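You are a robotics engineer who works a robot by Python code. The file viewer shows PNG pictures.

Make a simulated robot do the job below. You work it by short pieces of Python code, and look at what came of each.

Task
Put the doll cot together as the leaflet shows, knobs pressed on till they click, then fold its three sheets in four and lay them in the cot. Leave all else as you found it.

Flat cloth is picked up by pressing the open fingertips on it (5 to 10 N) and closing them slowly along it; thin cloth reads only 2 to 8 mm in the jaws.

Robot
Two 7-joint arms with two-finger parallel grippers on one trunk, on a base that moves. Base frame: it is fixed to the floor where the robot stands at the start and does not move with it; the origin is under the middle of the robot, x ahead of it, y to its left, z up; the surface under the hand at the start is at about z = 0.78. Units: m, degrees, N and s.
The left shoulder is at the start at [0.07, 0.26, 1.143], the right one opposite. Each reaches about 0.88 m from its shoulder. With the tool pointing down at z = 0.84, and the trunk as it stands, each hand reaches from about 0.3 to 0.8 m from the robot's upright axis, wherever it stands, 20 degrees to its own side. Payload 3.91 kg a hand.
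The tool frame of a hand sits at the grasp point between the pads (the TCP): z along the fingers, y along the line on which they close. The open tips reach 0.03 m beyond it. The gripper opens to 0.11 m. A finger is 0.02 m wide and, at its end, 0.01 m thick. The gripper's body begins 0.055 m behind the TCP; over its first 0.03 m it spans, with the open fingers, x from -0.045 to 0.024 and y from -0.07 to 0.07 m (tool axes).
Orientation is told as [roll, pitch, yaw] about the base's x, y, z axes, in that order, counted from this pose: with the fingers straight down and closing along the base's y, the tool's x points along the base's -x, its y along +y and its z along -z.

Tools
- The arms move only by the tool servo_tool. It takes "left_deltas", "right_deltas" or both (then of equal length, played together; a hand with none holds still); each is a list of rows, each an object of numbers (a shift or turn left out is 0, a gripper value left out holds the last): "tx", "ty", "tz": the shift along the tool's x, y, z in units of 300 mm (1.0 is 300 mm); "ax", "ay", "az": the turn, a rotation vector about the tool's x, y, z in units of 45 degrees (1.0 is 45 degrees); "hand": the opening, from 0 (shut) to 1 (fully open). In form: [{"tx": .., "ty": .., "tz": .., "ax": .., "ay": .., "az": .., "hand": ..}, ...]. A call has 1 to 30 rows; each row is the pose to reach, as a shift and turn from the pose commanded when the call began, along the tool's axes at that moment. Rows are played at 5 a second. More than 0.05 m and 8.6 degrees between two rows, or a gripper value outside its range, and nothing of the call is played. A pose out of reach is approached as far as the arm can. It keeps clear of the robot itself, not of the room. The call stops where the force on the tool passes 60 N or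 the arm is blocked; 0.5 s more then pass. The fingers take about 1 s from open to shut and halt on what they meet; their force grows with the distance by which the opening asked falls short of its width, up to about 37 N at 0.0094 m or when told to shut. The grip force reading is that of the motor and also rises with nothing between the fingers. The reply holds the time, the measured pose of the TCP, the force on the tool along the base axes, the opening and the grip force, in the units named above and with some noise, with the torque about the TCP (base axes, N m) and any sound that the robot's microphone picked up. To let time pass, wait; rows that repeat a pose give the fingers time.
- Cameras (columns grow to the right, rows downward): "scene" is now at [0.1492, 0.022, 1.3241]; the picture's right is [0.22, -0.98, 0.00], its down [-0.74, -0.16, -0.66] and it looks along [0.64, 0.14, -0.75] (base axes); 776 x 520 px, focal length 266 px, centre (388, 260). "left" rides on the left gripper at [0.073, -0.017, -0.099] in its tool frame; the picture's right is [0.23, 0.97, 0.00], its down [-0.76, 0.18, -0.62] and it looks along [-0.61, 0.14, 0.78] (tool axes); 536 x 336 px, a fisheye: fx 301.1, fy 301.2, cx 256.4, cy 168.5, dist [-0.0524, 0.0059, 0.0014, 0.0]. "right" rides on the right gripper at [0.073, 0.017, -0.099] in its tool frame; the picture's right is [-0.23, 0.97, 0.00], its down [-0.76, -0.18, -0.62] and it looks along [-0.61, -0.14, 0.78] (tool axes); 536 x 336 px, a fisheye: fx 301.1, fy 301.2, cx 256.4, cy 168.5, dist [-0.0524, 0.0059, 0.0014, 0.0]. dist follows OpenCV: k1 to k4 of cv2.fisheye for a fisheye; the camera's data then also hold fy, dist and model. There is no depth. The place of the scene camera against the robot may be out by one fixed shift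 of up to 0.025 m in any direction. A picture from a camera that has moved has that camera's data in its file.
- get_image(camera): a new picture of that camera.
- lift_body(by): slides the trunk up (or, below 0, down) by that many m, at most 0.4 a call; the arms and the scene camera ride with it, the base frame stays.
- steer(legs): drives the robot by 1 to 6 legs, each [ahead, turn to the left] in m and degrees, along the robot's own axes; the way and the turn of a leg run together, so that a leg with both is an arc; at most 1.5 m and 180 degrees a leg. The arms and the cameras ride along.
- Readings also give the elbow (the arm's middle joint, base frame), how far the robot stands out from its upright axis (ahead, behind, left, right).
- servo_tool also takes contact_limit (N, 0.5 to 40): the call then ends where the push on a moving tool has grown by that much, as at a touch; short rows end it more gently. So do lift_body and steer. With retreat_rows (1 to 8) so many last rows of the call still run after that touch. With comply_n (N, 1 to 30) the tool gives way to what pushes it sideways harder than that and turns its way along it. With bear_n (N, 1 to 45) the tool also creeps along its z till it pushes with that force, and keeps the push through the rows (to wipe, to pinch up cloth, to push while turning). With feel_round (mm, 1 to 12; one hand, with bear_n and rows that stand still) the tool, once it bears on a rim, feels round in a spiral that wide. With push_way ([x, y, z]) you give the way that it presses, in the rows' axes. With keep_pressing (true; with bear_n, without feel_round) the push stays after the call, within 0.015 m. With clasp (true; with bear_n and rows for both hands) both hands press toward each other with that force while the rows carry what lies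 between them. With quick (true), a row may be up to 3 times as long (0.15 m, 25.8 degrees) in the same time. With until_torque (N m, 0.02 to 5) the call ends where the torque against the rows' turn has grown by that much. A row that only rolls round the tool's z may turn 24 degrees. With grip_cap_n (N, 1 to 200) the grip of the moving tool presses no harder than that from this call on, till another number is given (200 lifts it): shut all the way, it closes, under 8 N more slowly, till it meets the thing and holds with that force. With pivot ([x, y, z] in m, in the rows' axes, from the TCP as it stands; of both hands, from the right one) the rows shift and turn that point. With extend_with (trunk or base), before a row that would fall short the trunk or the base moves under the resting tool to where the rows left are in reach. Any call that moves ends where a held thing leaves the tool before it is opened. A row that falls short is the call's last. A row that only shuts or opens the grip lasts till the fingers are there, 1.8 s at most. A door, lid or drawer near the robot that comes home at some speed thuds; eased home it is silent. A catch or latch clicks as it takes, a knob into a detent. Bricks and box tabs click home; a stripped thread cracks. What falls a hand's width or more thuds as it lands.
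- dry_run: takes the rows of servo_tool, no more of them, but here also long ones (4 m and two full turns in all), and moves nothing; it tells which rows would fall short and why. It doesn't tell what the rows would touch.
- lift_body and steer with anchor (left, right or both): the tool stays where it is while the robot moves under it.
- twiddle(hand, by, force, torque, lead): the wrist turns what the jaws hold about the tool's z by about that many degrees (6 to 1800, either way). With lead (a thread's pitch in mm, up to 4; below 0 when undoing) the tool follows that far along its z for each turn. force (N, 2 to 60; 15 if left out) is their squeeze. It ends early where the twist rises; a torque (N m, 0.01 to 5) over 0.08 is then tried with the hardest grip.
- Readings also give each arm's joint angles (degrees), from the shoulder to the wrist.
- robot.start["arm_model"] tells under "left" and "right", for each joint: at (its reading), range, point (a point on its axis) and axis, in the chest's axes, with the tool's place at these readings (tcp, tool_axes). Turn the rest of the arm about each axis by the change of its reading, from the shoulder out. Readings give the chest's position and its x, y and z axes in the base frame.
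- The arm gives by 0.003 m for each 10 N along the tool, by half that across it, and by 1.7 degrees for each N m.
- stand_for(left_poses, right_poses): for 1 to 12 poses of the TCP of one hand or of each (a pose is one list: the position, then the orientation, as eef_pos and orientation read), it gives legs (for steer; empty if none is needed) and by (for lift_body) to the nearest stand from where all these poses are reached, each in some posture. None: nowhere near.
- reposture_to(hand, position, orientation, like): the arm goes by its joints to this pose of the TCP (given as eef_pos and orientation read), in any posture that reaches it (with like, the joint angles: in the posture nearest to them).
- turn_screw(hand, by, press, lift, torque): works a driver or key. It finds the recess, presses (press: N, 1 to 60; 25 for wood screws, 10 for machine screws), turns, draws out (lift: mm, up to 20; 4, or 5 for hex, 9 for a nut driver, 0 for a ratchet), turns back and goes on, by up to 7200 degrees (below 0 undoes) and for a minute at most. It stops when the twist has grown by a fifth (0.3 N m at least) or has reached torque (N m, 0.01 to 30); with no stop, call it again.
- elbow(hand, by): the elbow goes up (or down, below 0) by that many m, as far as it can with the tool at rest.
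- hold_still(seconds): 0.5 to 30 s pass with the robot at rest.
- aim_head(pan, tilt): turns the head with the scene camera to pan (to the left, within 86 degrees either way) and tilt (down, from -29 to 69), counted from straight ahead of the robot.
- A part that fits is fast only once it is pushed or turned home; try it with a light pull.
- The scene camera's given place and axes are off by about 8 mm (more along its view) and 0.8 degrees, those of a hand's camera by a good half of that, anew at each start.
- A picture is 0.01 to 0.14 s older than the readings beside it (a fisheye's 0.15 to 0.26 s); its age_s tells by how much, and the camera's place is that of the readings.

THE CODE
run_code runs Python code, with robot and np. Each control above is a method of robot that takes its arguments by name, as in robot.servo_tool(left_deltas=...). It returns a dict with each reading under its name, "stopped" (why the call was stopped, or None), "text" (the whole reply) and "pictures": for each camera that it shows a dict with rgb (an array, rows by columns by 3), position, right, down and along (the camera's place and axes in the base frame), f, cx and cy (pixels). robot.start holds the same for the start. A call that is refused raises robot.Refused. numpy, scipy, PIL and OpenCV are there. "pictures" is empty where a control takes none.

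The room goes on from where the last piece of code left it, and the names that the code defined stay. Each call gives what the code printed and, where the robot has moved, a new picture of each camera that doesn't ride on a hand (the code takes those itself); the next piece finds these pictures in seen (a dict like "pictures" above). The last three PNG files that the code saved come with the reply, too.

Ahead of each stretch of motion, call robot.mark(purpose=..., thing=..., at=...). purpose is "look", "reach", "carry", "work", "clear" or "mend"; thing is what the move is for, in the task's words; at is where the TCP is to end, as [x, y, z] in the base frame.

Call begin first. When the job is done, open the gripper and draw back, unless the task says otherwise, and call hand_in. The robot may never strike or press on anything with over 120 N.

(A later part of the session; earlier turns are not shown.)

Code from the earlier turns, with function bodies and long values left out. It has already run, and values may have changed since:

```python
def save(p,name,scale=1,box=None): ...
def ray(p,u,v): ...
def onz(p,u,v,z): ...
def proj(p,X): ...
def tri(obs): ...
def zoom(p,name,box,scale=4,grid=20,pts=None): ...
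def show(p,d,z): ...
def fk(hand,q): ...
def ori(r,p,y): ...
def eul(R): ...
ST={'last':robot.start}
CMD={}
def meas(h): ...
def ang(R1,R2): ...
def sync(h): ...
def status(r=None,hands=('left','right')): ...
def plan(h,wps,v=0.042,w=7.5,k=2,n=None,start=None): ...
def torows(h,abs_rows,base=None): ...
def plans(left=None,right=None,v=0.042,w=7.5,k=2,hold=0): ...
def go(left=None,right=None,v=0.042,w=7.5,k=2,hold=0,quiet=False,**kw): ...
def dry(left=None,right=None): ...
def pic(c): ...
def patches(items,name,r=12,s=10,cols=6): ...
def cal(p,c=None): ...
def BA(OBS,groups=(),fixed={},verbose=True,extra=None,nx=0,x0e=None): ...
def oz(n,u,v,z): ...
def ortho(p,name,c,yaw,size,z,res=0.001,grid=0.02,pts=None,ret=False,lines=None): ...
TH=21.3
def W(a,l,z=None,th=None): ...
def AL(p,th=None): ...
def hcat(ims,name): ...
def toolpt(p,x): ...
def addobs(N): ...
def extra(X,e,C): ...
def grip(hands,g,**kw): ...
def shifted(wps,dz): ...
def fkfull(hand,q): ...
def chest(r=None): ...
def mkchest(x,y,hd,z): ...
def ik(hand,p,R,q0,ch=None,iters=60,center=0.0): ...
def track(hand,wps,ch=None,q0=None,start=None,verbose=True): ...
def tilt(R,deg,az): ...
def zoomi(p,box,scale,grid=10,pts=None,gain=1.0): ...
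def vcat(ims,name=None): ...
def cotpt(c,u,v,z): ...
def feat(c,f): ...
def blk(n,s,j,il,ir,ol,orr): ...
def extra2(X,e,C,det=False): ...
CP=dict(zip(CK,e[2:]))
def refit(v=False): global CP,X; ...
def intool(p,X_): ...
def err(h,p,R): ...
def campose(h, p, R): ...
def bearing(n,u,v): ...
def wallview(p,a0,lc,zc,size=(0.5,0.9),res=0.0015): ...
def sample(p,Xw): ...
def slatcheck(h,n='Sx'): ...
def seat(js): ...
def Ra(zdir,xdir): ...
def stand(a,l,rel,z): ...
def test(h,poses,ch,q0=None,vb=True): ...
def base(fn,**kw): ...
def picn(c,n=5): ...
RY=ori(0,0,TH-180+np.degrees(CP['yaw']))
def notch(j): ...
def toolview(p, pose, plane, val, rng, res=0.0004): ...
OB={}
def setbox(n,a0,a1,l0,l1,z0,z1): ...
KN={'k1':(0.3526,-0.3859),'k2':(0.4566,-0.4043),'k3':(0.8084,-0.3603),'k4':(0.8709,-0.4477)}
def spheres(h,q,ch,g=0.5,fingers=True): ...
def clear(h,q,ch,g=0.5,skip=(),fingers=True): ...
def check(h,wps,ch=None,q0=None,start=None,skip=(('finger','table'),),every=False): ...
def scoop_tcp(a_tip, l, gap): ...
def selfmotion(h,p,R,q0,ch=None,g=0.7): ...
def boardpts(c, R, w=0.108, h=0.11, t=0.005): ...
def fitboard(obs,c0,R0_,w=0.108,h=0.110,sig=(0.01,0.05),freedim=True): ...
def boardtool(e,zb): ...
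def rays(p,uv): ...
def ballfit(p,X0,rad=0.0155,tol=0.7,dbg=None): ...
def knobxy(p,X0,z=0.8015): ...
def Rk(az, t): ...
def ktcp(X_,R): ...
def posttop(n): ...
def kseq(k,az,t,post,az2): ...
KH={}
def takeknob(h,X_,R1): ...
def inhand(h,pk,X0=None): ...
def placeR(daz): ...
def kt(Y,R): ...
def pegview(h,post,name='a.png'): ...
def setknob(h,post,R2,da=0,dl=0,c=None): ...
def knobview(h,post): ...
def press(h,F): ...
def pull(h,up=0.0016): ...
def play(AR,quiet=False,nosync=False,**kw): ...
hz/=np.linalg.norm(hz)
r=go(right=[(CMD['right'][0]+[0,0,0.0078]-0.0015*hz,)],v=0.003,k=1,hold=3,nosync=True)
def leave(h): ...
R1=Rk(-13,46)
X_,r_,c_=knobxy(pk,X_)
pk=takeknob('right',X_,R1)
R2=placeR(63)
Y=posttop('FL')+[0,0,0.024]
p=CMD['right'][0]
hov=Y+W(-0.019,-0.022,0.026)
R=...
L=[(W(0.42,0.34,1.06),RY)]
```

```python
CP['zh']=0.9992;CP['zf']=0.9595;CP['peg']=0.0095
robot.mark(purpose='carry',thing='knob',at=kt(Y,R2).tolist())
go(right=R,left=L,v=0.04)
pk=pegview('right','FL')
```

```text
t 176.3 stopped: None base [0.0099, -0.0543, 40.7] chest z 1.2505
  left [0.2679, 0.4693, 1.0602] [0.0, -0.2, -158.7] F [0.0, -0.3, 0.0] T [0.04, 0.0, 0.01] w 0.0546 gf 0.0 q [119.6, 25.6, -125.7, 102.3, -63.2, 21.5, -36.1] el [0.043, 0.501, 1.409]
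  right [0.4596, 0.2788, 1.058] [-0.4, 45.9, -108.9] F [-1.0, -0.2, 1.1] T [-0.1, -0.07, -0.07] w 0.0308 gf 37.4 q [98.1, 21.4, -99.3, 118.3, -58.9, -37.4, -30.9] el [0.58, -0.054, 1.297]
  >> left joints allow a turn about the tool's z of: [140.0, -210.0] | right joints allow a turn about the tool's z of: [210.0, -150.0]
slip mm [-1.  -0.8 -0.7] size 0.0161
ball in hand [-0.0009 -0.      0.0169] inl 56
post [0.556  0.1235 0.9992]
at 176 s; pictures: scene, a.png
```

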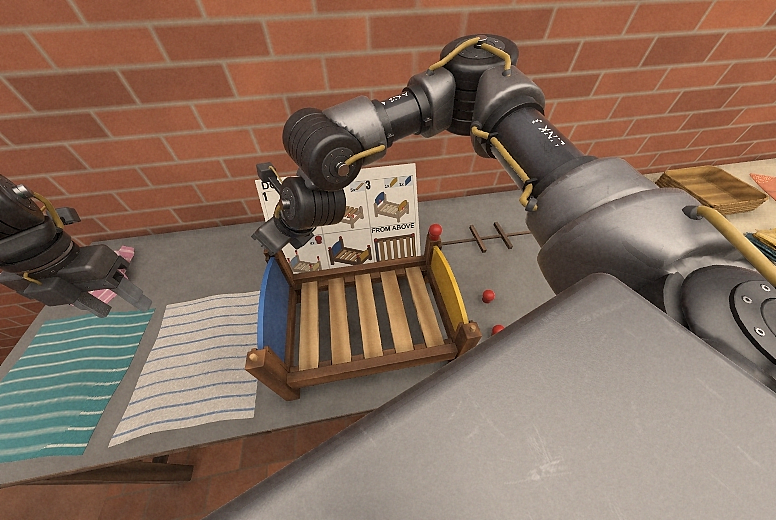

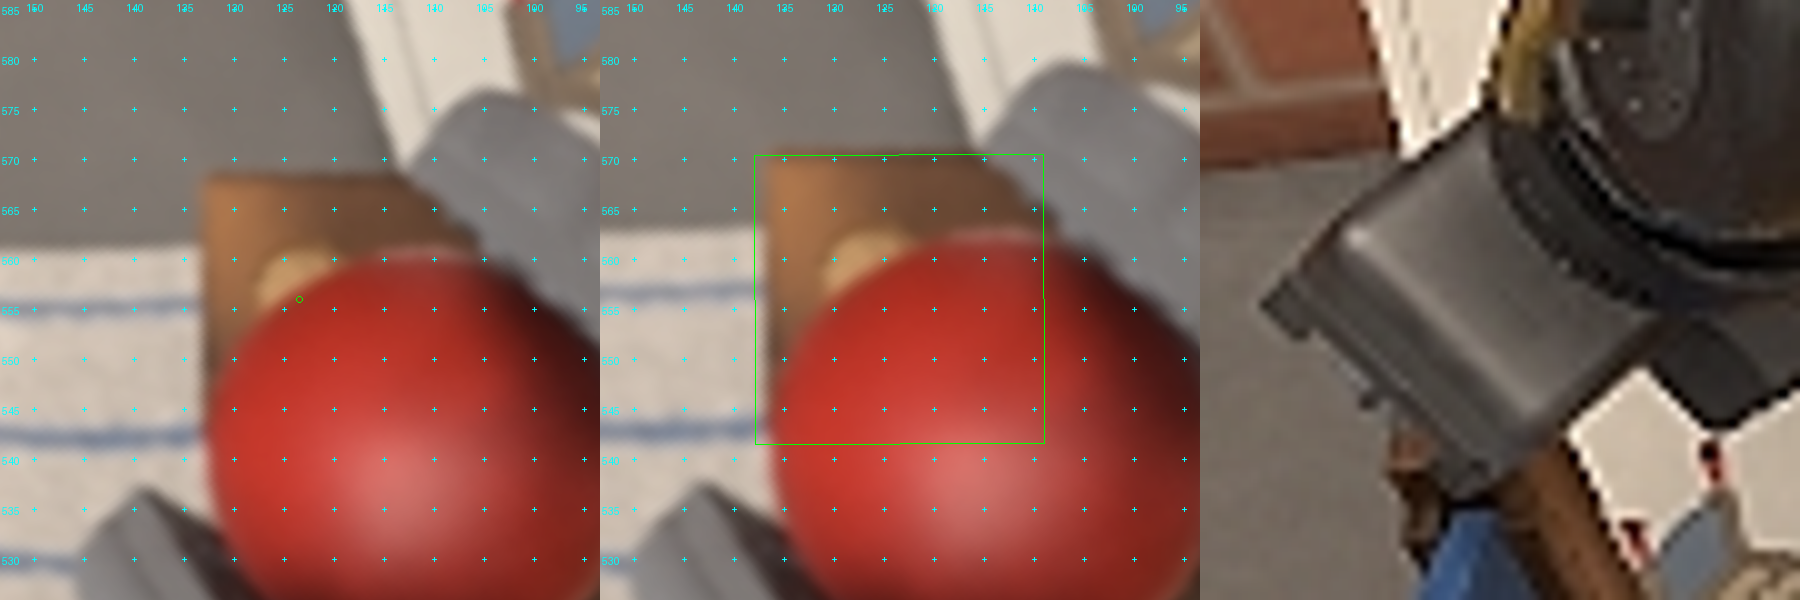

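```python
def fitknob(h,post,R2,da,dl,c=None,F=22):
    setknob(h,post,R2,da,dl,c)
    p0=kt(KH['Y'],R2);dz=meas(h)[0][2]-p0[2]
    if dz>0.005: print('not over the peg',dz);return False
    sync(h);z=R2[:,2];Fv=np.array([0,0,-F]);al=Fv@z;d=z*al*0.0003+(Fv-z*al)*0.00015
    r=go(**{h:[(p0+d,R2)]},v=0.002,k=1,hold=1,nosync=True);err(h,p0,R2);print('dF',np.array(r[h+'_wrist_force'])-KH['f0'])
    if 'snap' not in r['text'] and 'click' not in r['text']: print('no snap');return False
    ps=meas(h)[0]
    r=go(**{h:[(ps+[0,0,0.0016],R2)]},v=0.004,k=1,hold=2,nosync=True);dF=np.array(r[h+'_wrist_force'])-KH['f0'];print('pull dF',dF,'rise',meas(h)[0][2]-ps[2])
    return True
ok=fitknob('right','FL',R2,0.0002,-0.001,[-0.0004,0.0006,0.0174]);knobview('right','FL')
```

```text
right err a,l,z mm [ 0.4  0.7 -0. ] rot [ 0.16  0.16 -0.08]
t 179.0 stopped: stopped in row 4 (right hand): the force on the tool changed by as much as was asked; the commanded pose now lies on the row's line, as far along as the tool got base [0.0099, -0.0543, 40.7] chest z 1.2504
  right [0.4698, 0.3045, 1.0455] [-0.3, 46.2, -109.0] F [-0.4, 0.0, 1.3] T [-0.05, -0.05, -0.02] w 0.0308 gf 37.3 q [95.4, 20.1, -99.0, 111.9, -55.2, -37.2, -37.5] el [0.578, -0.045, 1.28]
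  >> right joints allow a turn about the tool's z of: [220.0, -150.0] | stopped in row 4 (right hand): the force on the tool changed by as much as was asked; the commanded pose now lies on the row's line, as far along as the tool got
right err a,l,z mm [ 0.4 -0.4 12. ] rot [-0.05 -0.13 -0.14]
dF [0.4 0.4 0.4]
not over the peg 0.011964839247856851
slip mm [ 0.  -0.1 -0.4] size 0.0157
ball in hand [-0.0004  0.0005  0.017 ] inl 61
at 179 s; pictures: scene, a.png
```

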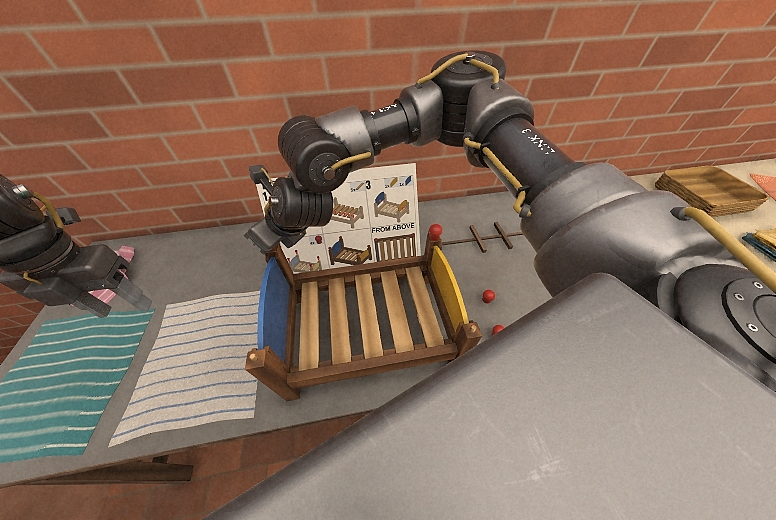

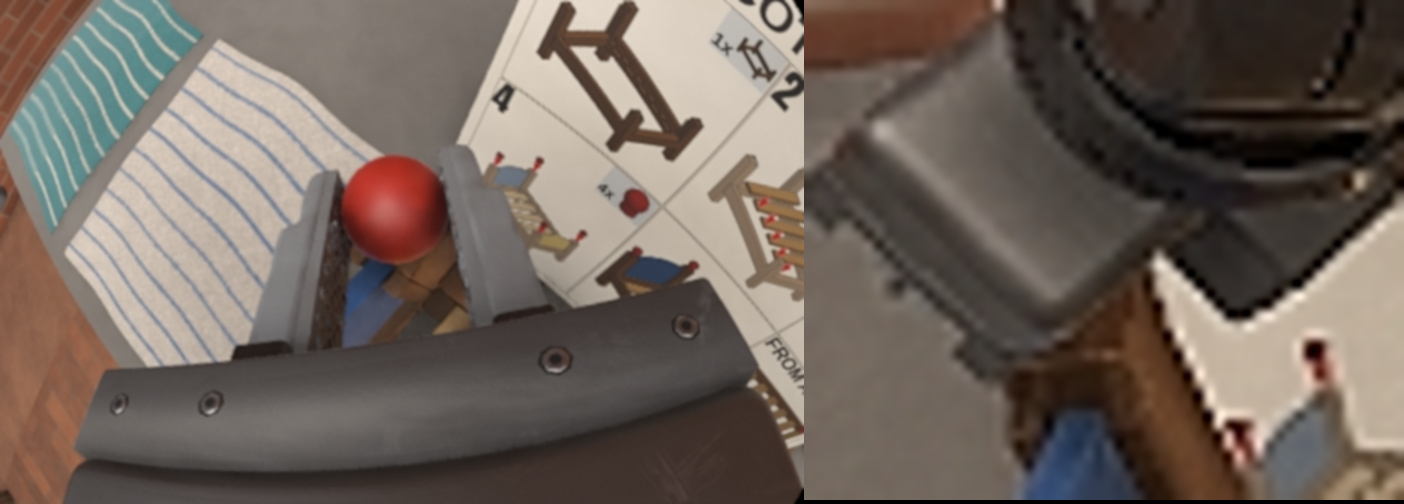

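```python
pk=picn('right',5);T=posttop('FL')
sq=[cotpt(CP,CP['Wa']+a*.015,CP['Ll']+b*.015,T[2]) for a,b in((-1,-1),(-1,1),(1,1),(1,-1),(-1,-1))]
im2=ortho(pk,None,T,TH,(0.07,0.07),T[2],res=0.0001,grid=0.005,lines=[sq])
st=[[cotpt(CP,CP['Wa']-.015-a*.009,CP['Ll']+s_*(.0065+b*.008),0.987) for a,b in((0,0),(0,1),(1,1),(1,0),(0,0))] for s_ in(-1,1)]
im3=ortho(pk,None,T,TH,(0.07,0.07),0.987,res=0.0001,grid=0.005,lines=st)
hcat([im2,im3],'a.png');save(picn('left',2),'l.png',2)
o,n,al,k=ballfit(pk,meas('right')[0]+meas('right')[1]@KH['c']);print('view',AL(n),'ball by size',AL(o+n*0.016/np.sin(al)),AL(o+n*0.0157/np.sin(al)),'model',AL(meas('right')[0]+meas('right')[1]@KH['c']))
```

```text
view [ 0.0701  0.251  -0.9655] ball by size [0.5566 0.1226 1.031 ] [0.5564 0.1219 1.0335] model [0.5567 0.1221 1.0332]
at 179 s; pictures: a.png, l.png
```

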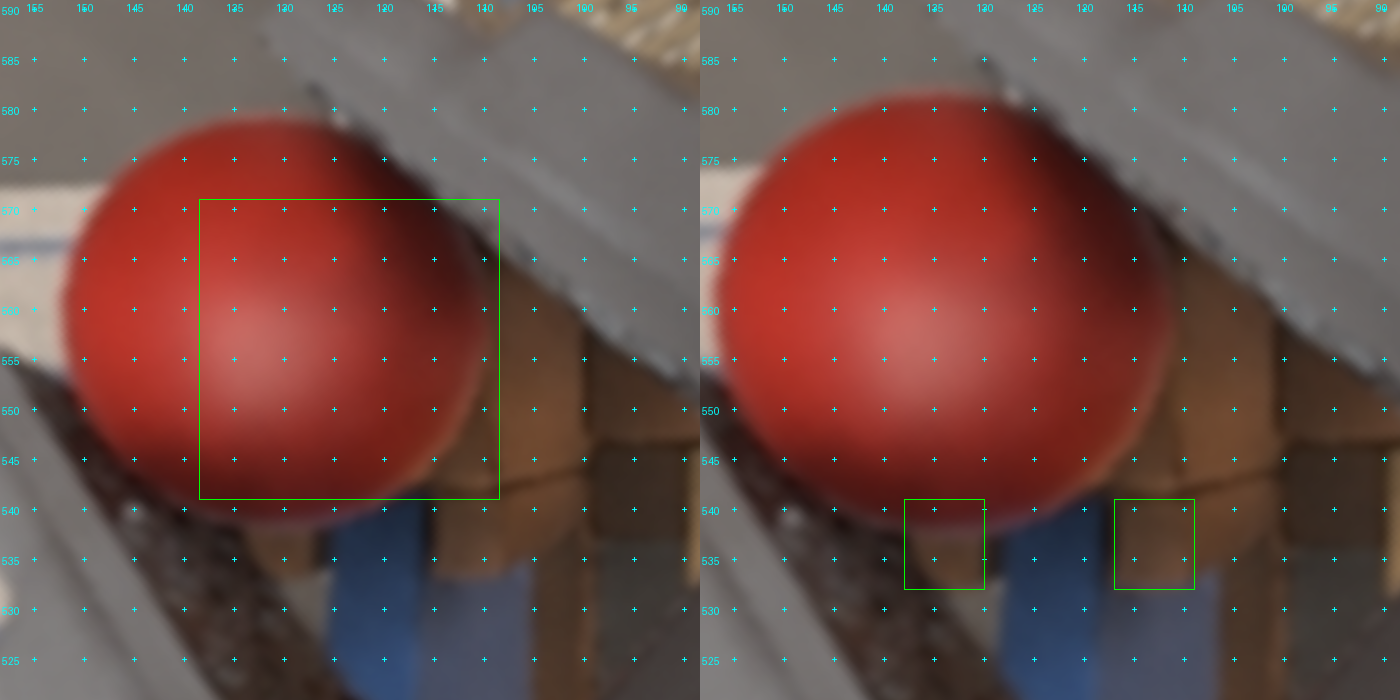

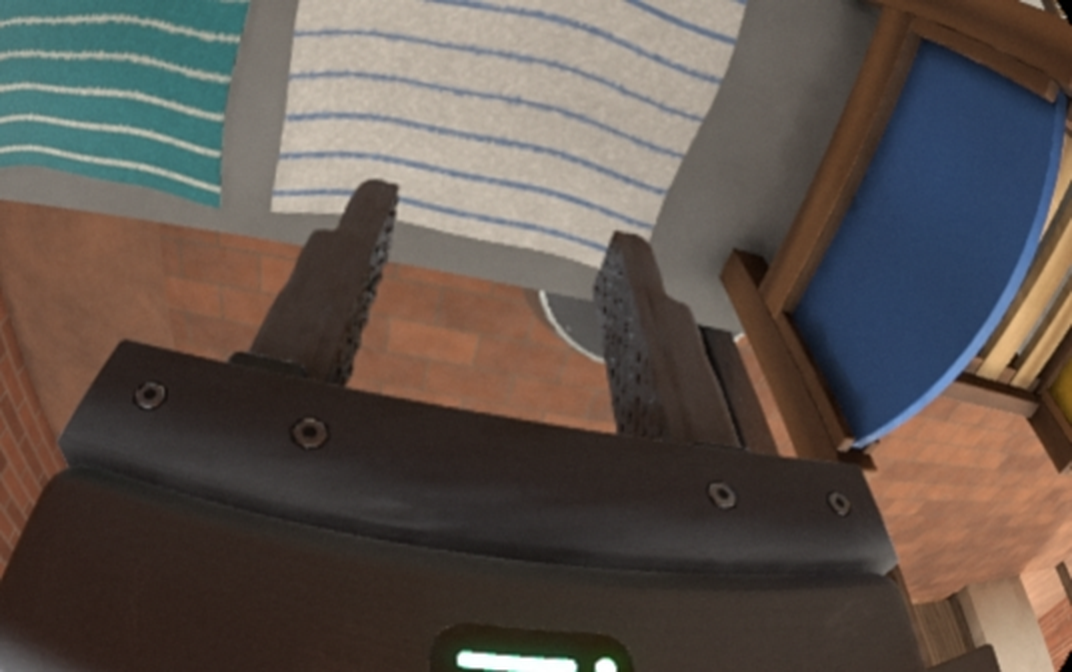

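```python
def retry(h,post,da,dl):
    R2=KH['R2'];Y=posttop(post)+W(da,dl,0.022);KH['Y']=Y;sync(h)
    robot.mark(purpose='mend',thing='knob',at=kt(Y,R2).tolist())
    go(**{h:[(kt(Y+[0,0,0.015],R2),R2)]},v=0.003,k=1,quiet=True);err(h,kt(Y+[0,0,0.015],R2),R2);sync(h)
    go(**{h:[(kt(Y+[0,0,0.013],R2),R2),(kt(Y+[0,0,-0.002],R2),R2)]},v=0.003,k=0,contact_limit=6);err(h,kt(Y,R2),R2)
def snap(h,F=22):
    R2=KH['R2'];p0=kt(KH['Y'],R2);dz=meas(h)[0][2]-p0[2]
    if dz>0.005: print('not over the peg',dz);return False
    robot.mark(purpose='work',thing='knob',at=p0.tolist())
    sync(h);p0[:2]=CMD[h][0][:2];z=R2[:,2];Fv=np.array([0,0,-F]);al=Fv@z;d=z*al*0.0003+(Fv-z*al)*0.00015
    r=go(**{h:[(p0+d,R2)]},v=0.002,k=1,hold=1,nosync=True);err(h,p0,R2);print('dF',np.array(r[h+'_wrist_force'])-KH['f0'])
    if 'snap' not in r['text'] and 'click' not in r['text']: print('no snap');return False
    ps=meas(h)[0]
    r=go(**{h:[(ps+[0,0,0.0016],R2)]},v=0.004,k=1,hold=2,nosync=True);dF=np.array(r[h+'_wrist_force'])-KH['f0'];print('pull dF',dF,'rise',meas(h)[0][2]-ps[2])
    return True
retry('right','FL',0.0001,0.0);ok=snap('right')
```

```text
right err a,l,z mm [-0.8 -0.2 -0.5] rot [-0.04 -0.13 -0.04]
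t 182.1 stopped: stopped in row 6 (right hand): the force on the tool changed by as much as was asked; the commanded pose now lies on the row's line, as far along as the tool got base [0.0099, -0.0543, 40.7] chest z 1.2505
  right [0.4693, 0.3064, 1.035] [-0.3, 46.2, -108.5] F [-0.7, -0.4, 2.0] T [-0.07, -0.07, -0.05] w 0.0308 gf 36.7 q [93.8, 20.2, -99.3, 111.1, -53.5, -38.0, -39.9] el [0.578, -0.044, 1.27]
  >> right joints allow a turn about the tool's z of: [220.0, -150.0] | stopped in row 6 (right hand): the force on the tool changed by as much as was asked; the commanded pose now lies on the row's line, as far along as the tool got
right err a,l,z mm [0.7 0.6 1.5] rot [-0.04 -0.13  0.36]
t 183.3 stopped: None base [0.0099, -0.0543, 40.7] chest z 1.2507
  right [0.4694, 0.3068, 1.0345] [-0.8, 46.6, -109.6] F [1.6, -1.6, 14.0] T [-0.01, -0.15, -0.04] w 0.0308 gf 37.3 q [93.5, 20.1, -99.2, 110.9, -53.3, -38.7, -39.5] el [0.578, -0.044, 1.268]
  >> right joints allow a turn about the tool's z of: [220.0, -150.0]
right err a,l,z mm [0.2 0.3 1. ] rot [ 0.45  0.06 -0.38]
dF [ 2.4 -1.2 13.1]
no snap
at 183 s; pictures: scene
```

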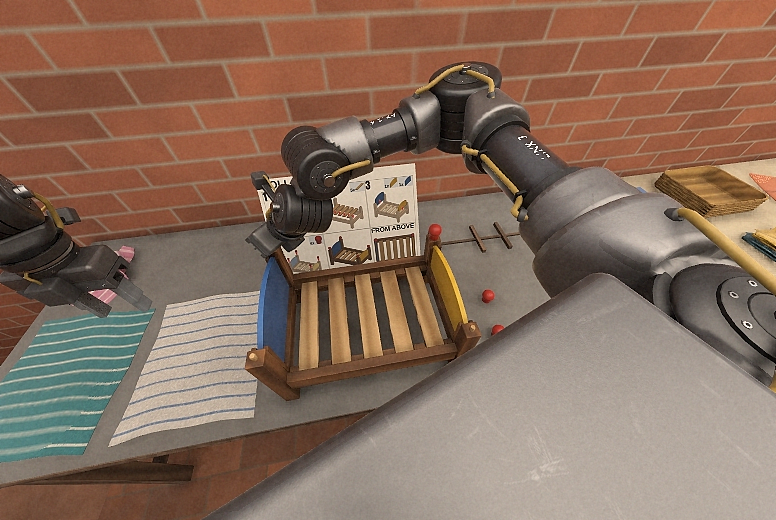

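```python
def more(h,dz):
    R2=KH['R2'];z=R2[:,2];hz=z*[1,1,0]
    r=go(**{h:[(CMD[h][0]+[0,0,-dz]+hz*dz*0.25,R2)]},v=0.002,k=1,hold=1,nosync=True);err(h,kt(KH['Y'],R2),R2);print('dF',np.array(r[h+'_wrist_force'])-KH['f0'])
    if 'snap' not in r['text'] and 'click' not in r['text']: print('no snap');return False
    ps=meas(h)[0]
    r=go(**{h:[(ps+[0,0,0.0018],R2)]},v=0.004,k=1,hold=2,nosync=True);dF=np.array(r[h+'_wrist_force'])-KH['f0'];print('pull dF',dF,'rise',meas(h)[0][2]-ps[2])
    return True
ok=more('right',0.005)
```

```text
t 184.6 stopped: None base [0.0099, -0.0543, 40.7] chest z 1.2506
  right [0.4697, 0.3067, 1.0333] [-0.7, 47.1, -109.5] F [2.4, -2.5, 21.0] T [0.11, -0.2, -0.07] w 0.0308 gf 36.7 q [93.0, 20.2, -99.3, 110.9, -52.7, -39.4, -40.1] el [0.579, -0.045, 1.265]
  >> right joints allow a turn about the tool's z of: [220.0, -150.0] | heard: snap
right err a,l,z mm [ 1.2  0.7 -0.2] rot [ 0.89 -0.17 -0.35]
dF [ 3.2 -2.1 20.1]
t 185.9 stopped: None base [0.0099, -0.0543, 40.7] chest z 1.2504
  right [0.4699, 0.3068, 1.0335] [-0.9, 46.1, -109.5] F [0.1, 2.0, -1.1] T [-0.03, -0.1, -0.08] w 0.0308 gf 36.8 q [93.6, 20.1, -99.0, 111.1, -53.9, -38.2, -39.1] el [0.578, -0.044, 1.268]
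  >> right joints allow a turn about the tool's z of: [220.0, -150.0]
pull dF [ 0.9  2.4 -2. ] rise 0.00019999999999997797
at 186 s; pictures: scene
```

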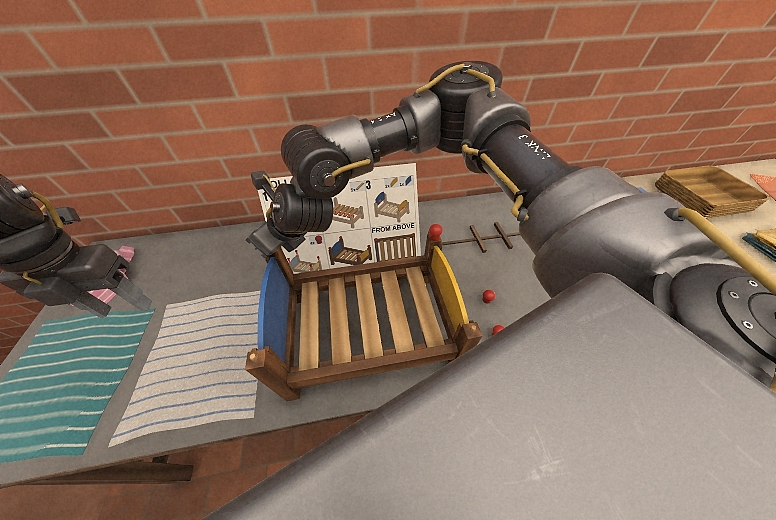

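```python
R=leave('right');OB['FL'][1][2]=1.038
R1=Rk(30,30)
R+=[(W(0.53,-0.05,1.09),Rk(45,38),0.55),(W(0.57,-0.34,1.05),R1)]
check('right',R,skip=(('finger','FL'),('finger','blue')));dry(right=R)
go(right=R)
robot.mark(purpose='reach',thing='knob',at=W(0.44,-0.41,0.87).tolist())
base('steer',legs=[[-0.15,0]])
X_=W(*KN['k2'],0.8015);R1=Rk(30,30)
R=[(ktcp(X_,R1)-0.055*R1[:,2],R1)]
check('right',R+[(ktcp(X_,R1),R1)],skip=(('finger','table'),('finger','k2')));dry(right=R)
go(right=R)
pk=picn('right',4);X_,r_,c_=knobxy(pk,X_);print(AL(X_),r_,c_)
save(pk,'r.png',2)
```

```text
right min clearance ((0.032, 'finger', 'FR'), 11) worst ik 0.0 end (0.039, 'finger', 'FR') [ 106.   84. -100.  127.  -69.  -11.  -59.]
14 rows: every row is in reach
t 190.1 stopped: None base [0.0099, -0.0543, 40.7] chest z 1.2494
  right [0.6549, -0.1104, 1.0492] [-0.2, 30.1, -128.8] F [-0.8, 0.1, 0.7] T [-0.05, -0.09, -0.07] w 0.0589 gf 0.1 q [103.5, 84.1, -96.7, 127.2, -68.9, -10.7, -59.0] el [0.53, -0.444, 1.262]
  >> right joints allow a turn about the tool's z of: [230.0, -110.0]
t 191.9 stopped: None base [-0.0994, -0.1533, 40.9] chest z 1.2495
  left [0.1537, 0.3711, 1.0611] [0.0, -0.1, -158.7] F [-0.8, -0.3, -0.2] T [0.03, -0.1, 0.01] w 0.0546 gf 0.0 q [119.7, 25.6, -125.7, 102.3, -63.3, 21.7, -36.1] el [-0.07, 0.404, 1.408]
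  right [0.5405, -0.2082, 1.0502] [-0.1, 30.2, -128.8] F [-0.7, -0.2, 1.0] T [-0.04, -0.06, -0.04] w 0.0589 gf 0.0 q [103.5, 84.0, -96.7, 127.3, -69.0, -10.8, -58.8] el [0.418, -0.541, 1.262]
right min clearance ((0.047, 'house', 'k2'), 7) worst ik 0.0 end (0.047, 'house', 'k2') [  66.   76. -106.  105.  -21.  -20.  -85.]
7 rows: every row is in reach
t 193.6 stopped: None base [-0.0994, -0.1533, 40.9] chest z 1.2494
  right [0.5506, -0.2391, 0.864] [-0.1, 30.0, -128.8] F [-0.7, -0.1, 0.9] T [-0.04, -0.07, -0.05] w 0.0589 gf 0.1 q [75.3, 83.0, -110.4, 113.7, -26.9, -20.9, -83.7] el [0.4181, -0.539, 1.22]
  >> right joints allow a turn about the tool's z of: [250.0, -90.0]
[ 0.4567 -0.4042  0.8015] 0.016064617669512584 87
at 194 s; pictures: scene, r.png
```

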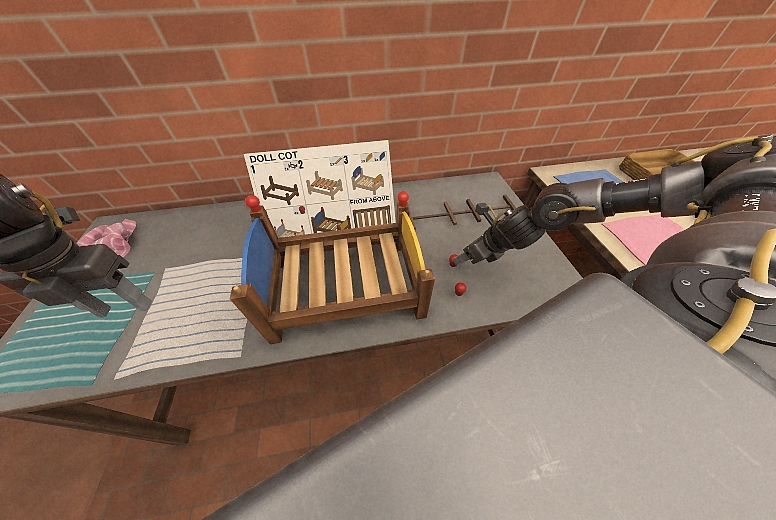

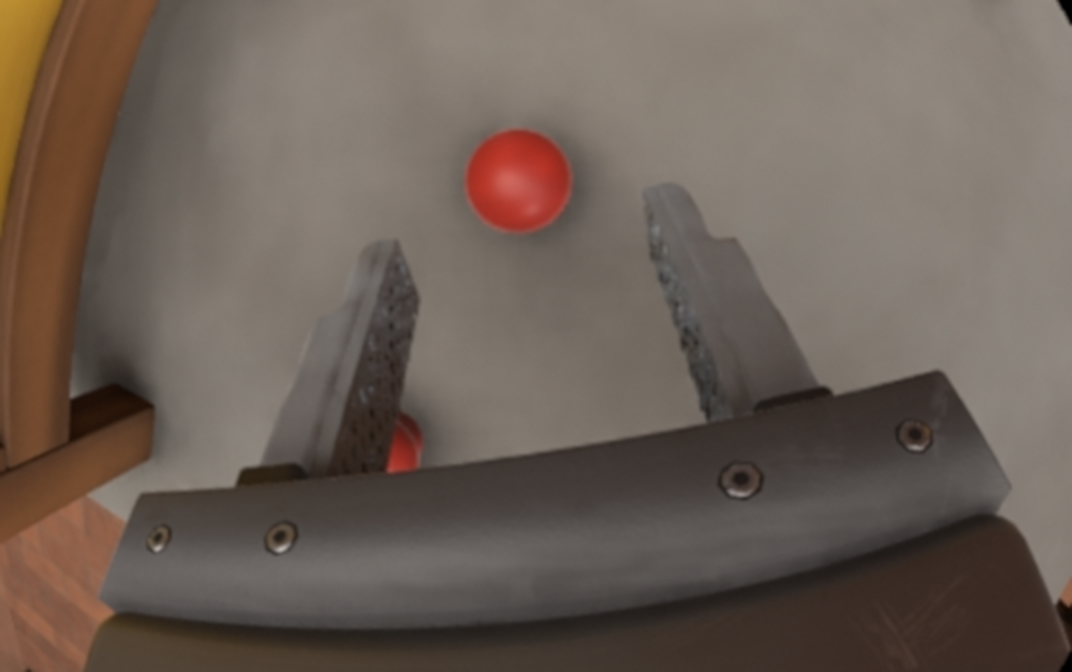

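```python
pk=takeknob('right',X_,R1);del OB['k2']
sync('right');R2=placeR(25);Y=posttop('NL')+[0,0,0.022]
p=CMD['right'][0];hov=Y+W(-0.018,-0.026,0.026)
R=[(p+W(0,0,0.10),),(kt(W(0.45,-0.35,1.04),placeR(5)),placeR(5)),(kt(W(0.40,-0.18,1.055),placeR(15)),placeR(15)),(kt(W(0.30,0.04,1.055),R2),R2),(kt(hov,R2),R2)]
check('right',R+[(kt(Y+[0,0,.02],R2),),(kt(Y,R2),)],skip=(('finger','table'),('finger','NL')));dry(right=R+[(kt(Y+[0,0,.02],R2),),(kt(Y,R2),)])
```

```text
right err a,l,z mm [-0.3  0.9 -0.2] rot [ 0.05  0.07 -0.05]
ball in tool [0.0008 0.0003 0.0183] 0.01594036448337614 82
t 195.7 stopped: None base [-0.0993, -0.1533, 40.9] chest z 1.2489
  right [0.5665, -0.2167, 0.817] [0.3, 29.8, -128.6] F [-0.8, -0.3, 1.5] T [-0.03, -0.07, -0.04] w 0.0308 gf 36.9 q [73.8, 74.9, -116.8, 105.3, -18.8, -20.4, -83.8] el [0.444, -0.498, 1.2]
  >> right joints allow a turn about the tool's z of: [260.0, -90.0]
ball in hand [0.0008 0.0007 0.0183] inl 73
right min clearance ((0.005, 'finger', 'blue'), 20) worst ik 0.0 end (0.005, 'finger', 'blue') [ 106.    1. -104.  109.  -63.  -18.  -18.]
21 rows: every row is in reach
at 196 s; pictures: scene, r.png
```

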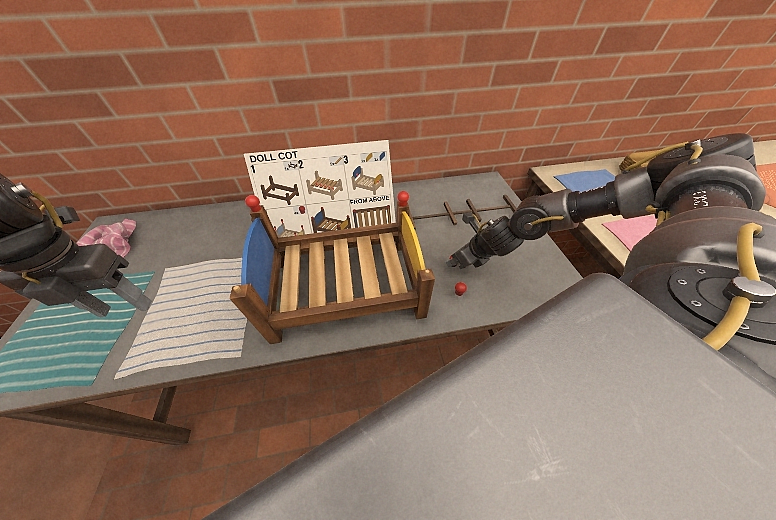

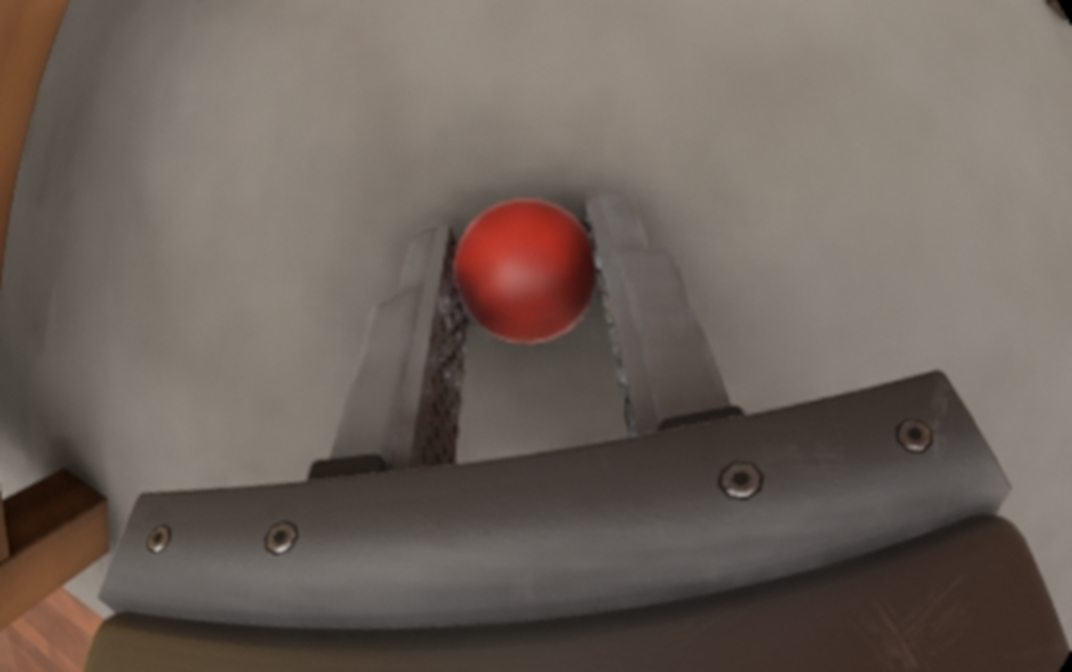

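```python
robot.mark(purpose='carry',thing='knob',at=kt(Y,R2).tolist())
go(right=R,v=0.04)
CP['ps']=0.0149
pk=pegview('right','NL')
```

```text
t 200.4 stopped: None base [-0.0994, -0.1533, 40.9] chest z 1.2499
  right [0.2293, 0.1837, 1.0644] [0.2, 30.0, -103.6] F [-0.2, -0.3, 0.4] T [-0.01, -0.03, 0.01] w 0.0308 gf 36.5 q [107.4, 3.2, -99.2, 117.6, -69.1, -17.9, -11.4] el [0.392, -0.058, 1.358]
  >> right joints allow a turn about the tool's z of: [180.0, -160.0]
slip mm [-0.3 -0.1 -0.2] size 0.0157
ball in hand [0.0004 0.0006 0.0181] inl 70
post [0.3055 0.1232 0.9992]
at 200 s; pictures: scene, a.png
```

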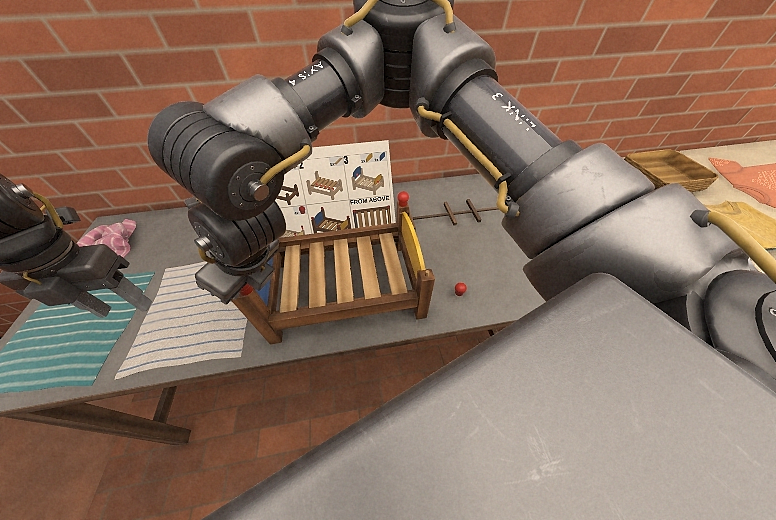

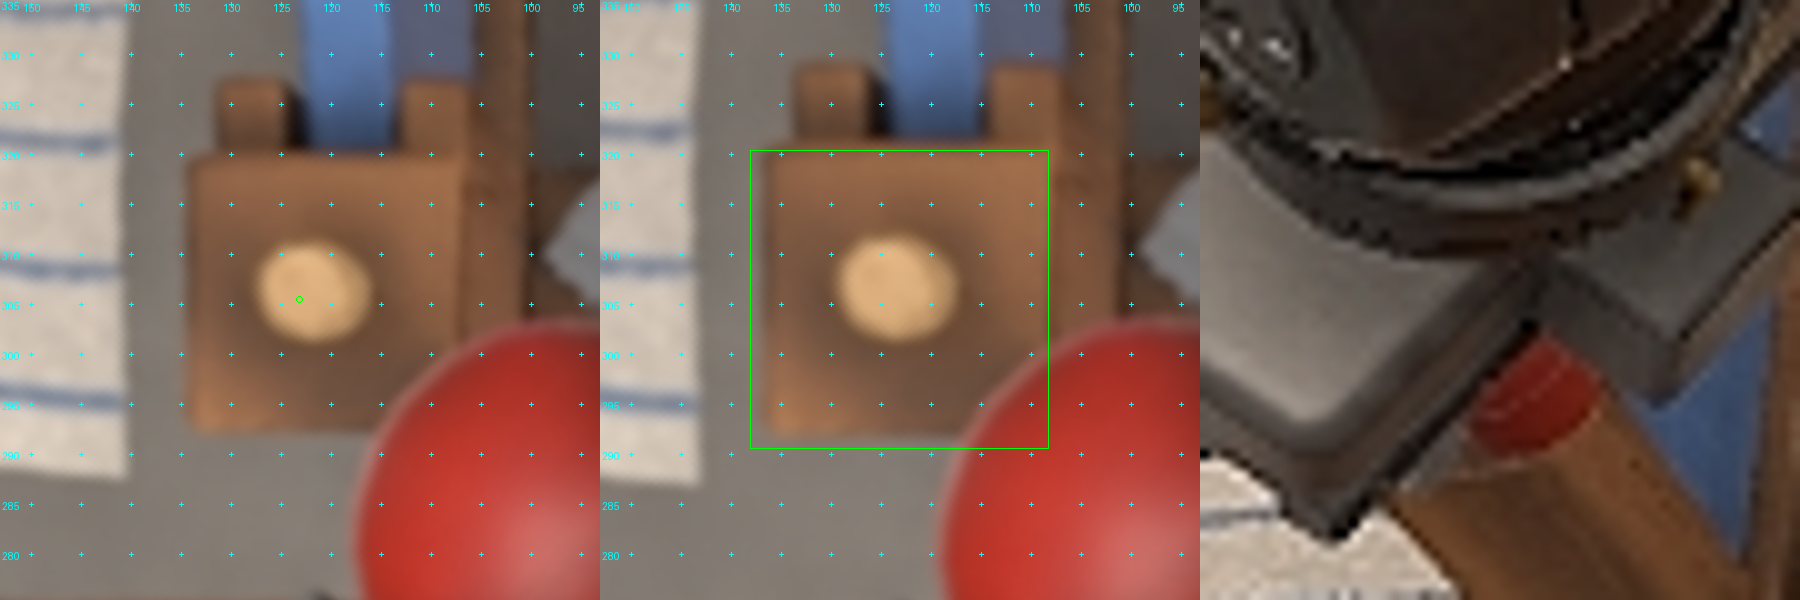

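```python
setknob('right','NL',R2,0.0012,-0.0005,[0.0005,0.0006,0.0181]);ok=snap('right',33)
```

```text
right err a,l,z mm [-0.4  0.4  0.1] rot [ 0.19 -0.05 -0.  ]
t 204.1 stopped: stopped in row 7 (right hand): the force on the tool changed by as much as was asked; the commanded pose now lies on the row's line, as far along as the tool got base [-0.0993, -0.1533, 40.9] chest z 1.2503
  right [0.2382, 0.2173, 1.0384] [0.5, 29.6, -103.5] F [0.0, -0.1, 1.7] T [0.01, 0.0, 0.02] w 0.0308 gf 37.8 q [103.8, 1.0, -101.8, 108.6, -65.6, -18.7, -19.1] el [0.387, -0.044, 1.335]
  >> right joints allow a turn about the tool's z of: [190.0, -160.0] | stopped in row 7 (right hand): the force on the tool changed by as much as was asked; the commanded pose now lies on the row's line, as far along as the tool got
right err a,l,z mm [0.1 0.6 1.7] rot [-0.24 -0.12  0.  ]
dF [0.6 0.4 1.1]
t 205.8 stopped: None base [-0.0994, -0.1533, 40.9] chest z 1.2505
  right [0.2381, 0.2172, 1.037] [0.0, 30.4, -103.7] F [-1.4, -2.3, 21.4] T [0.05, -0.12, 0.02] w 0.0308 gf 37.2 q [103.2, 1.4, -101.9, 108.6, -65.0, -19.8, -19.6] el [0.389, -0.045, 1.331]
  >> right joints allow a turn about the tool's z of: [190.0, -160.0] | heard: snap
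right err a,l,z mm [-0.1 -0.1  0.3] rot [0.64 0.11 0.05]
dF [-0.8 -1.8 20.8]
t 207.1 stopped: None base [-0.0993, -0.1532, 40.9] chest z 1.2503
  right [0.2381, 0.2173, 1.0371] [0.0, 29.8, -103.7] F [-1.9, 1.3, -2.4] T [0.05, -0.11, 0.0] w 0.0308 gf 36.9 q [103.5, 1.4, -101.7, 108.8, -65.4, -19.1, -19.2] el [0.389, -0.045, 1.332]
  >> right joints allow a turn about the tool's z of: [190.0, -160.0]
pull dF [-1.3  1.8 -3. ] rise 9.999999999998899e-05
at 207 s; pictures: scene
```

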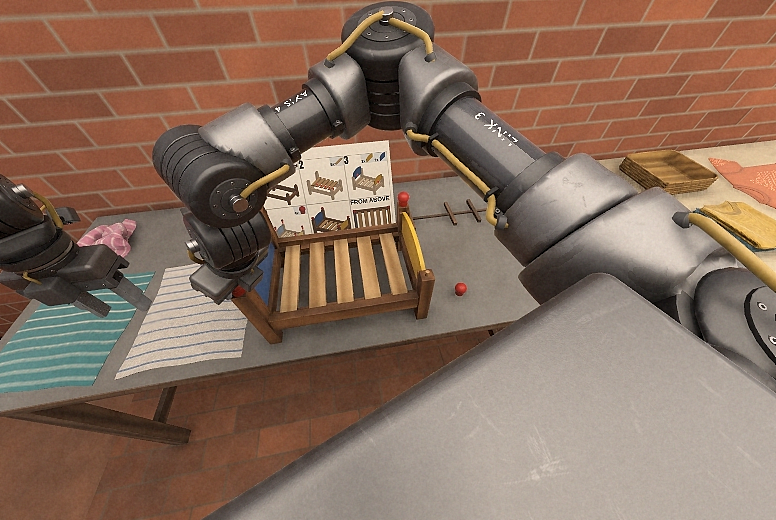

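```python
R=leave('right');OB['NL'][1][2]=1.038
X_=W(0.3535,-0.386,0.8015);R1=Rk(70,30)
R+=[(W(0.36,-0.12,1.075),Rk(65,30),0.55),(W(0.40,-0.36,1.05),R1),(W(0.36,-0.41,0.93),R1),(ktcp(X_,R1)-0.055*R1[:,2],R1)]
check('right',R+[(ktcp(X_,R1),R1)],skip=(('finger','NL'),('finger','blue'),('finger','table'),('finger','k1')));dry(right=R+[(ktcp(X_,R1),R1)])
```

```text
right min clearance ((0.047, 'house', 'k1'), 20) worst ik 0.0 end (0.047, 'house', 'k1') [  67.   82. -113.  111.  -21.   -3. -123.]
21 rows: every row is in reach
at 208 s; pictures: scene
```

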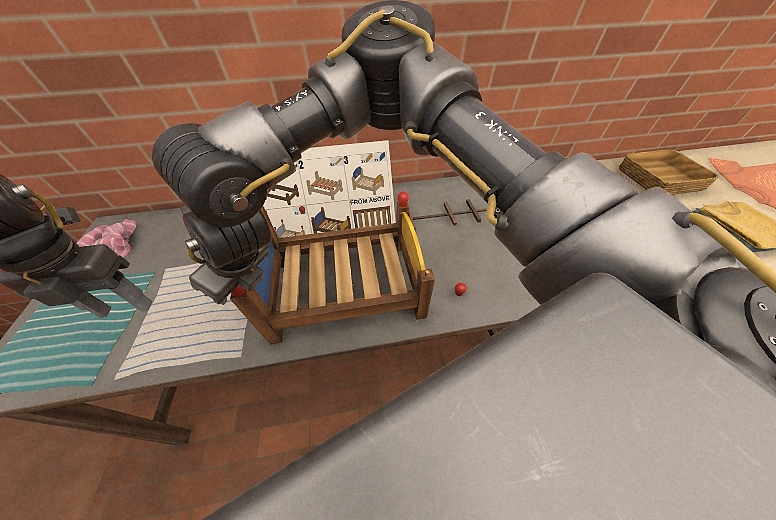

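```python
robot.mark(purpose='reach',thing='knob',at=ktcp(X_,R1).tolist())
go(right=R)
pk=picn('right',4);X_,r_,c_=knobxy(pk,X_);print(AL(X_),r_,c_)
pk=takeknob('right',X_,R1);del OB['k1']
sync('right');R2=placeR(25);Y=posttop('NR')+[0,0,0.022]
p=CMD['right'][0];hov=Y+W(0.002,-0.032,0.026)
R=[(p+W(0,0,0.10),),(kt(W(0.32,-0.34,1.0),R2),R2),(kt(hov,R2),R2)]
check('right',R+[(kt(Y+[0,0,.02],R2),),(kt(Y,R2),)],skip=(('finger','table'),('finger','NR')));dry(right=R+[(kt(Y+[0,0,.02],R2),),(kt(Y,R2),)])
```

```text
t 212.4 stopped: None base [-0.0994, -0.1533, 40.9] chest z 1.2491
  right [0.4697, -0.2682, 0.8643] [0.1, 30.1, -88.7] F [0.0, -0.7, 0.4] T [0.03, 0.02, 0.05] w 0.0608 gf 0.0 q [80.3, 90.1, -117.7, 116.4, -29.5, 0.1, -122.8] el [0.387, -0.574, 1.231]
  >> right joints allow a turn about the tool's z of: [290.0, -50.0]
[ 0.3532 -0.3847  0.8015] 0.016103096259890683 83
right err a,l,z mm [ 0.3 -0.   0. ] rot [ 0.1  -0.08 -0.15]
ball in tool [ 0.0007 -0.0004  0.0184] 0.015768496682634713 81
t 214.7 stopped: None base [-0.0993, -0.1533, 40.9] chest z 1.2491
  right [0.4694, -0.2392, 0.817] [0.0, 30.1, -88.8] F [0.2, -0.6, 0.2] T [0.03, 0.03, 0.05] w 0.0308 gf 37.1 q [73.5, 81.4, -120.5, 111.6, -19.4, -2.9, -121.8] el [0.421, -0.534, 1.211]
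  >> right joints allow a turn about the tool's z of: [290.0, -50.0]
ball in hand [0.0002 0.0002 0.0181] inl 66
right min clearance ((0.004, 'finger', 'yellow'), 10) worst ik 0.0 end (0.004, 'finger', 'yellow') [  86.   75.  -90.  136.  -59.    4. -105.]
11 rows: every row is in reach
at 215 s; pictures: scene, r.png
```

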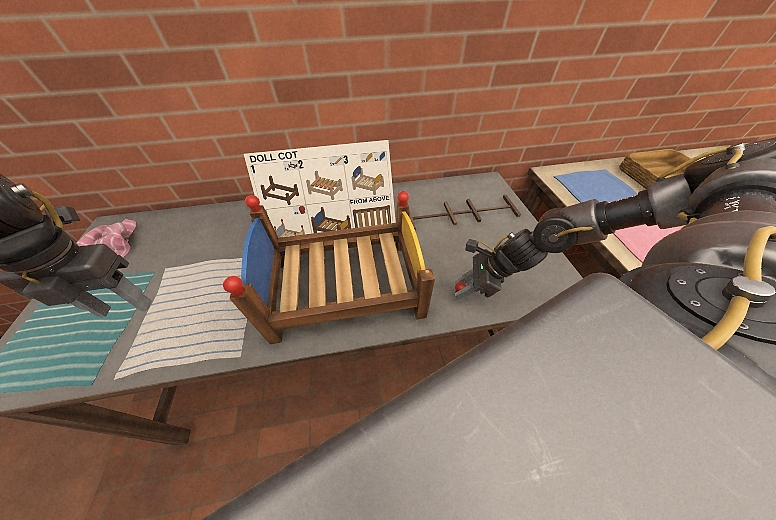

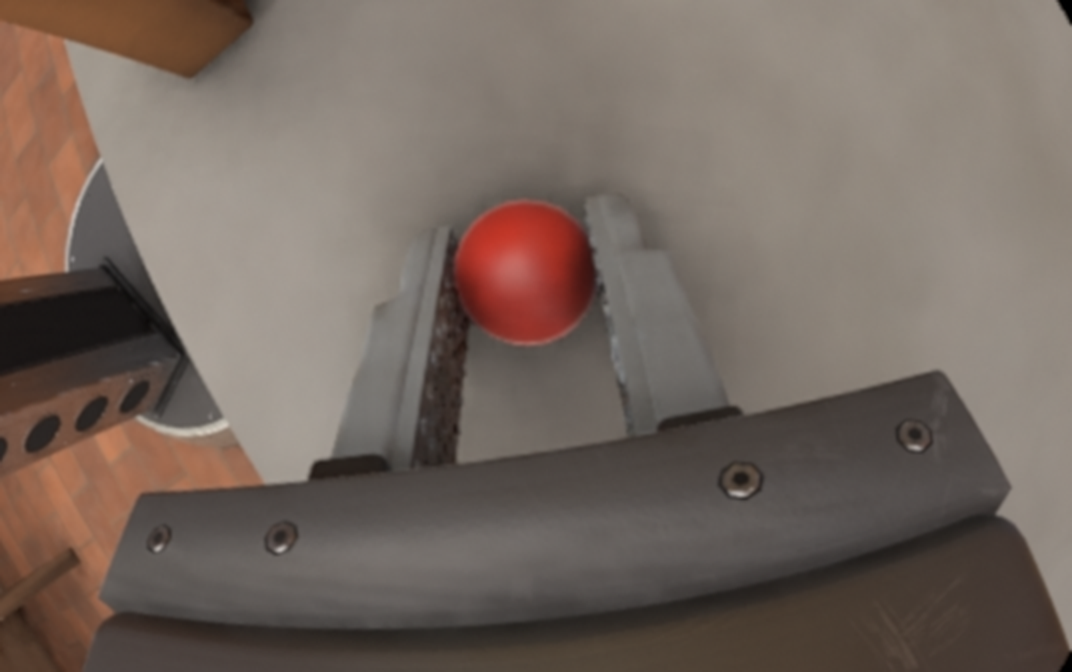

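```python
robot.mark(purpose='carry',thing='knob',at=kt(Y,R2).tolist())
go(right=R,v=0.036)
pk=pegview('right','NR')
```

```text
t 217.1 stopped: None base [-0.0994, -0.1533, 40.9] chest z 1.2528
  right [0.3952, -0.1651, 1.0229] [0.0, 30.1, -63.8] F [0.7, -0.6, -0.5] T [0.07, 0.12, 0.09] w 0.0308 gf 37.1 q [98.1, 80.5, -98.7, 135.7, -60.0, 10.4, -107.6] el [0.432, -0.521, 1.2609]
  >> right joints allow a turn about the tool's z of: [280.0, -60.0]
slip mm [-0.  -0.3 -0.1] size 0.0159
ball in hand [ 0.0002 -0.0001  0.0179] inl 76
post [ 0.306  -0.2565  0.9595]
at 217 s; pictures: scene, a.png
```

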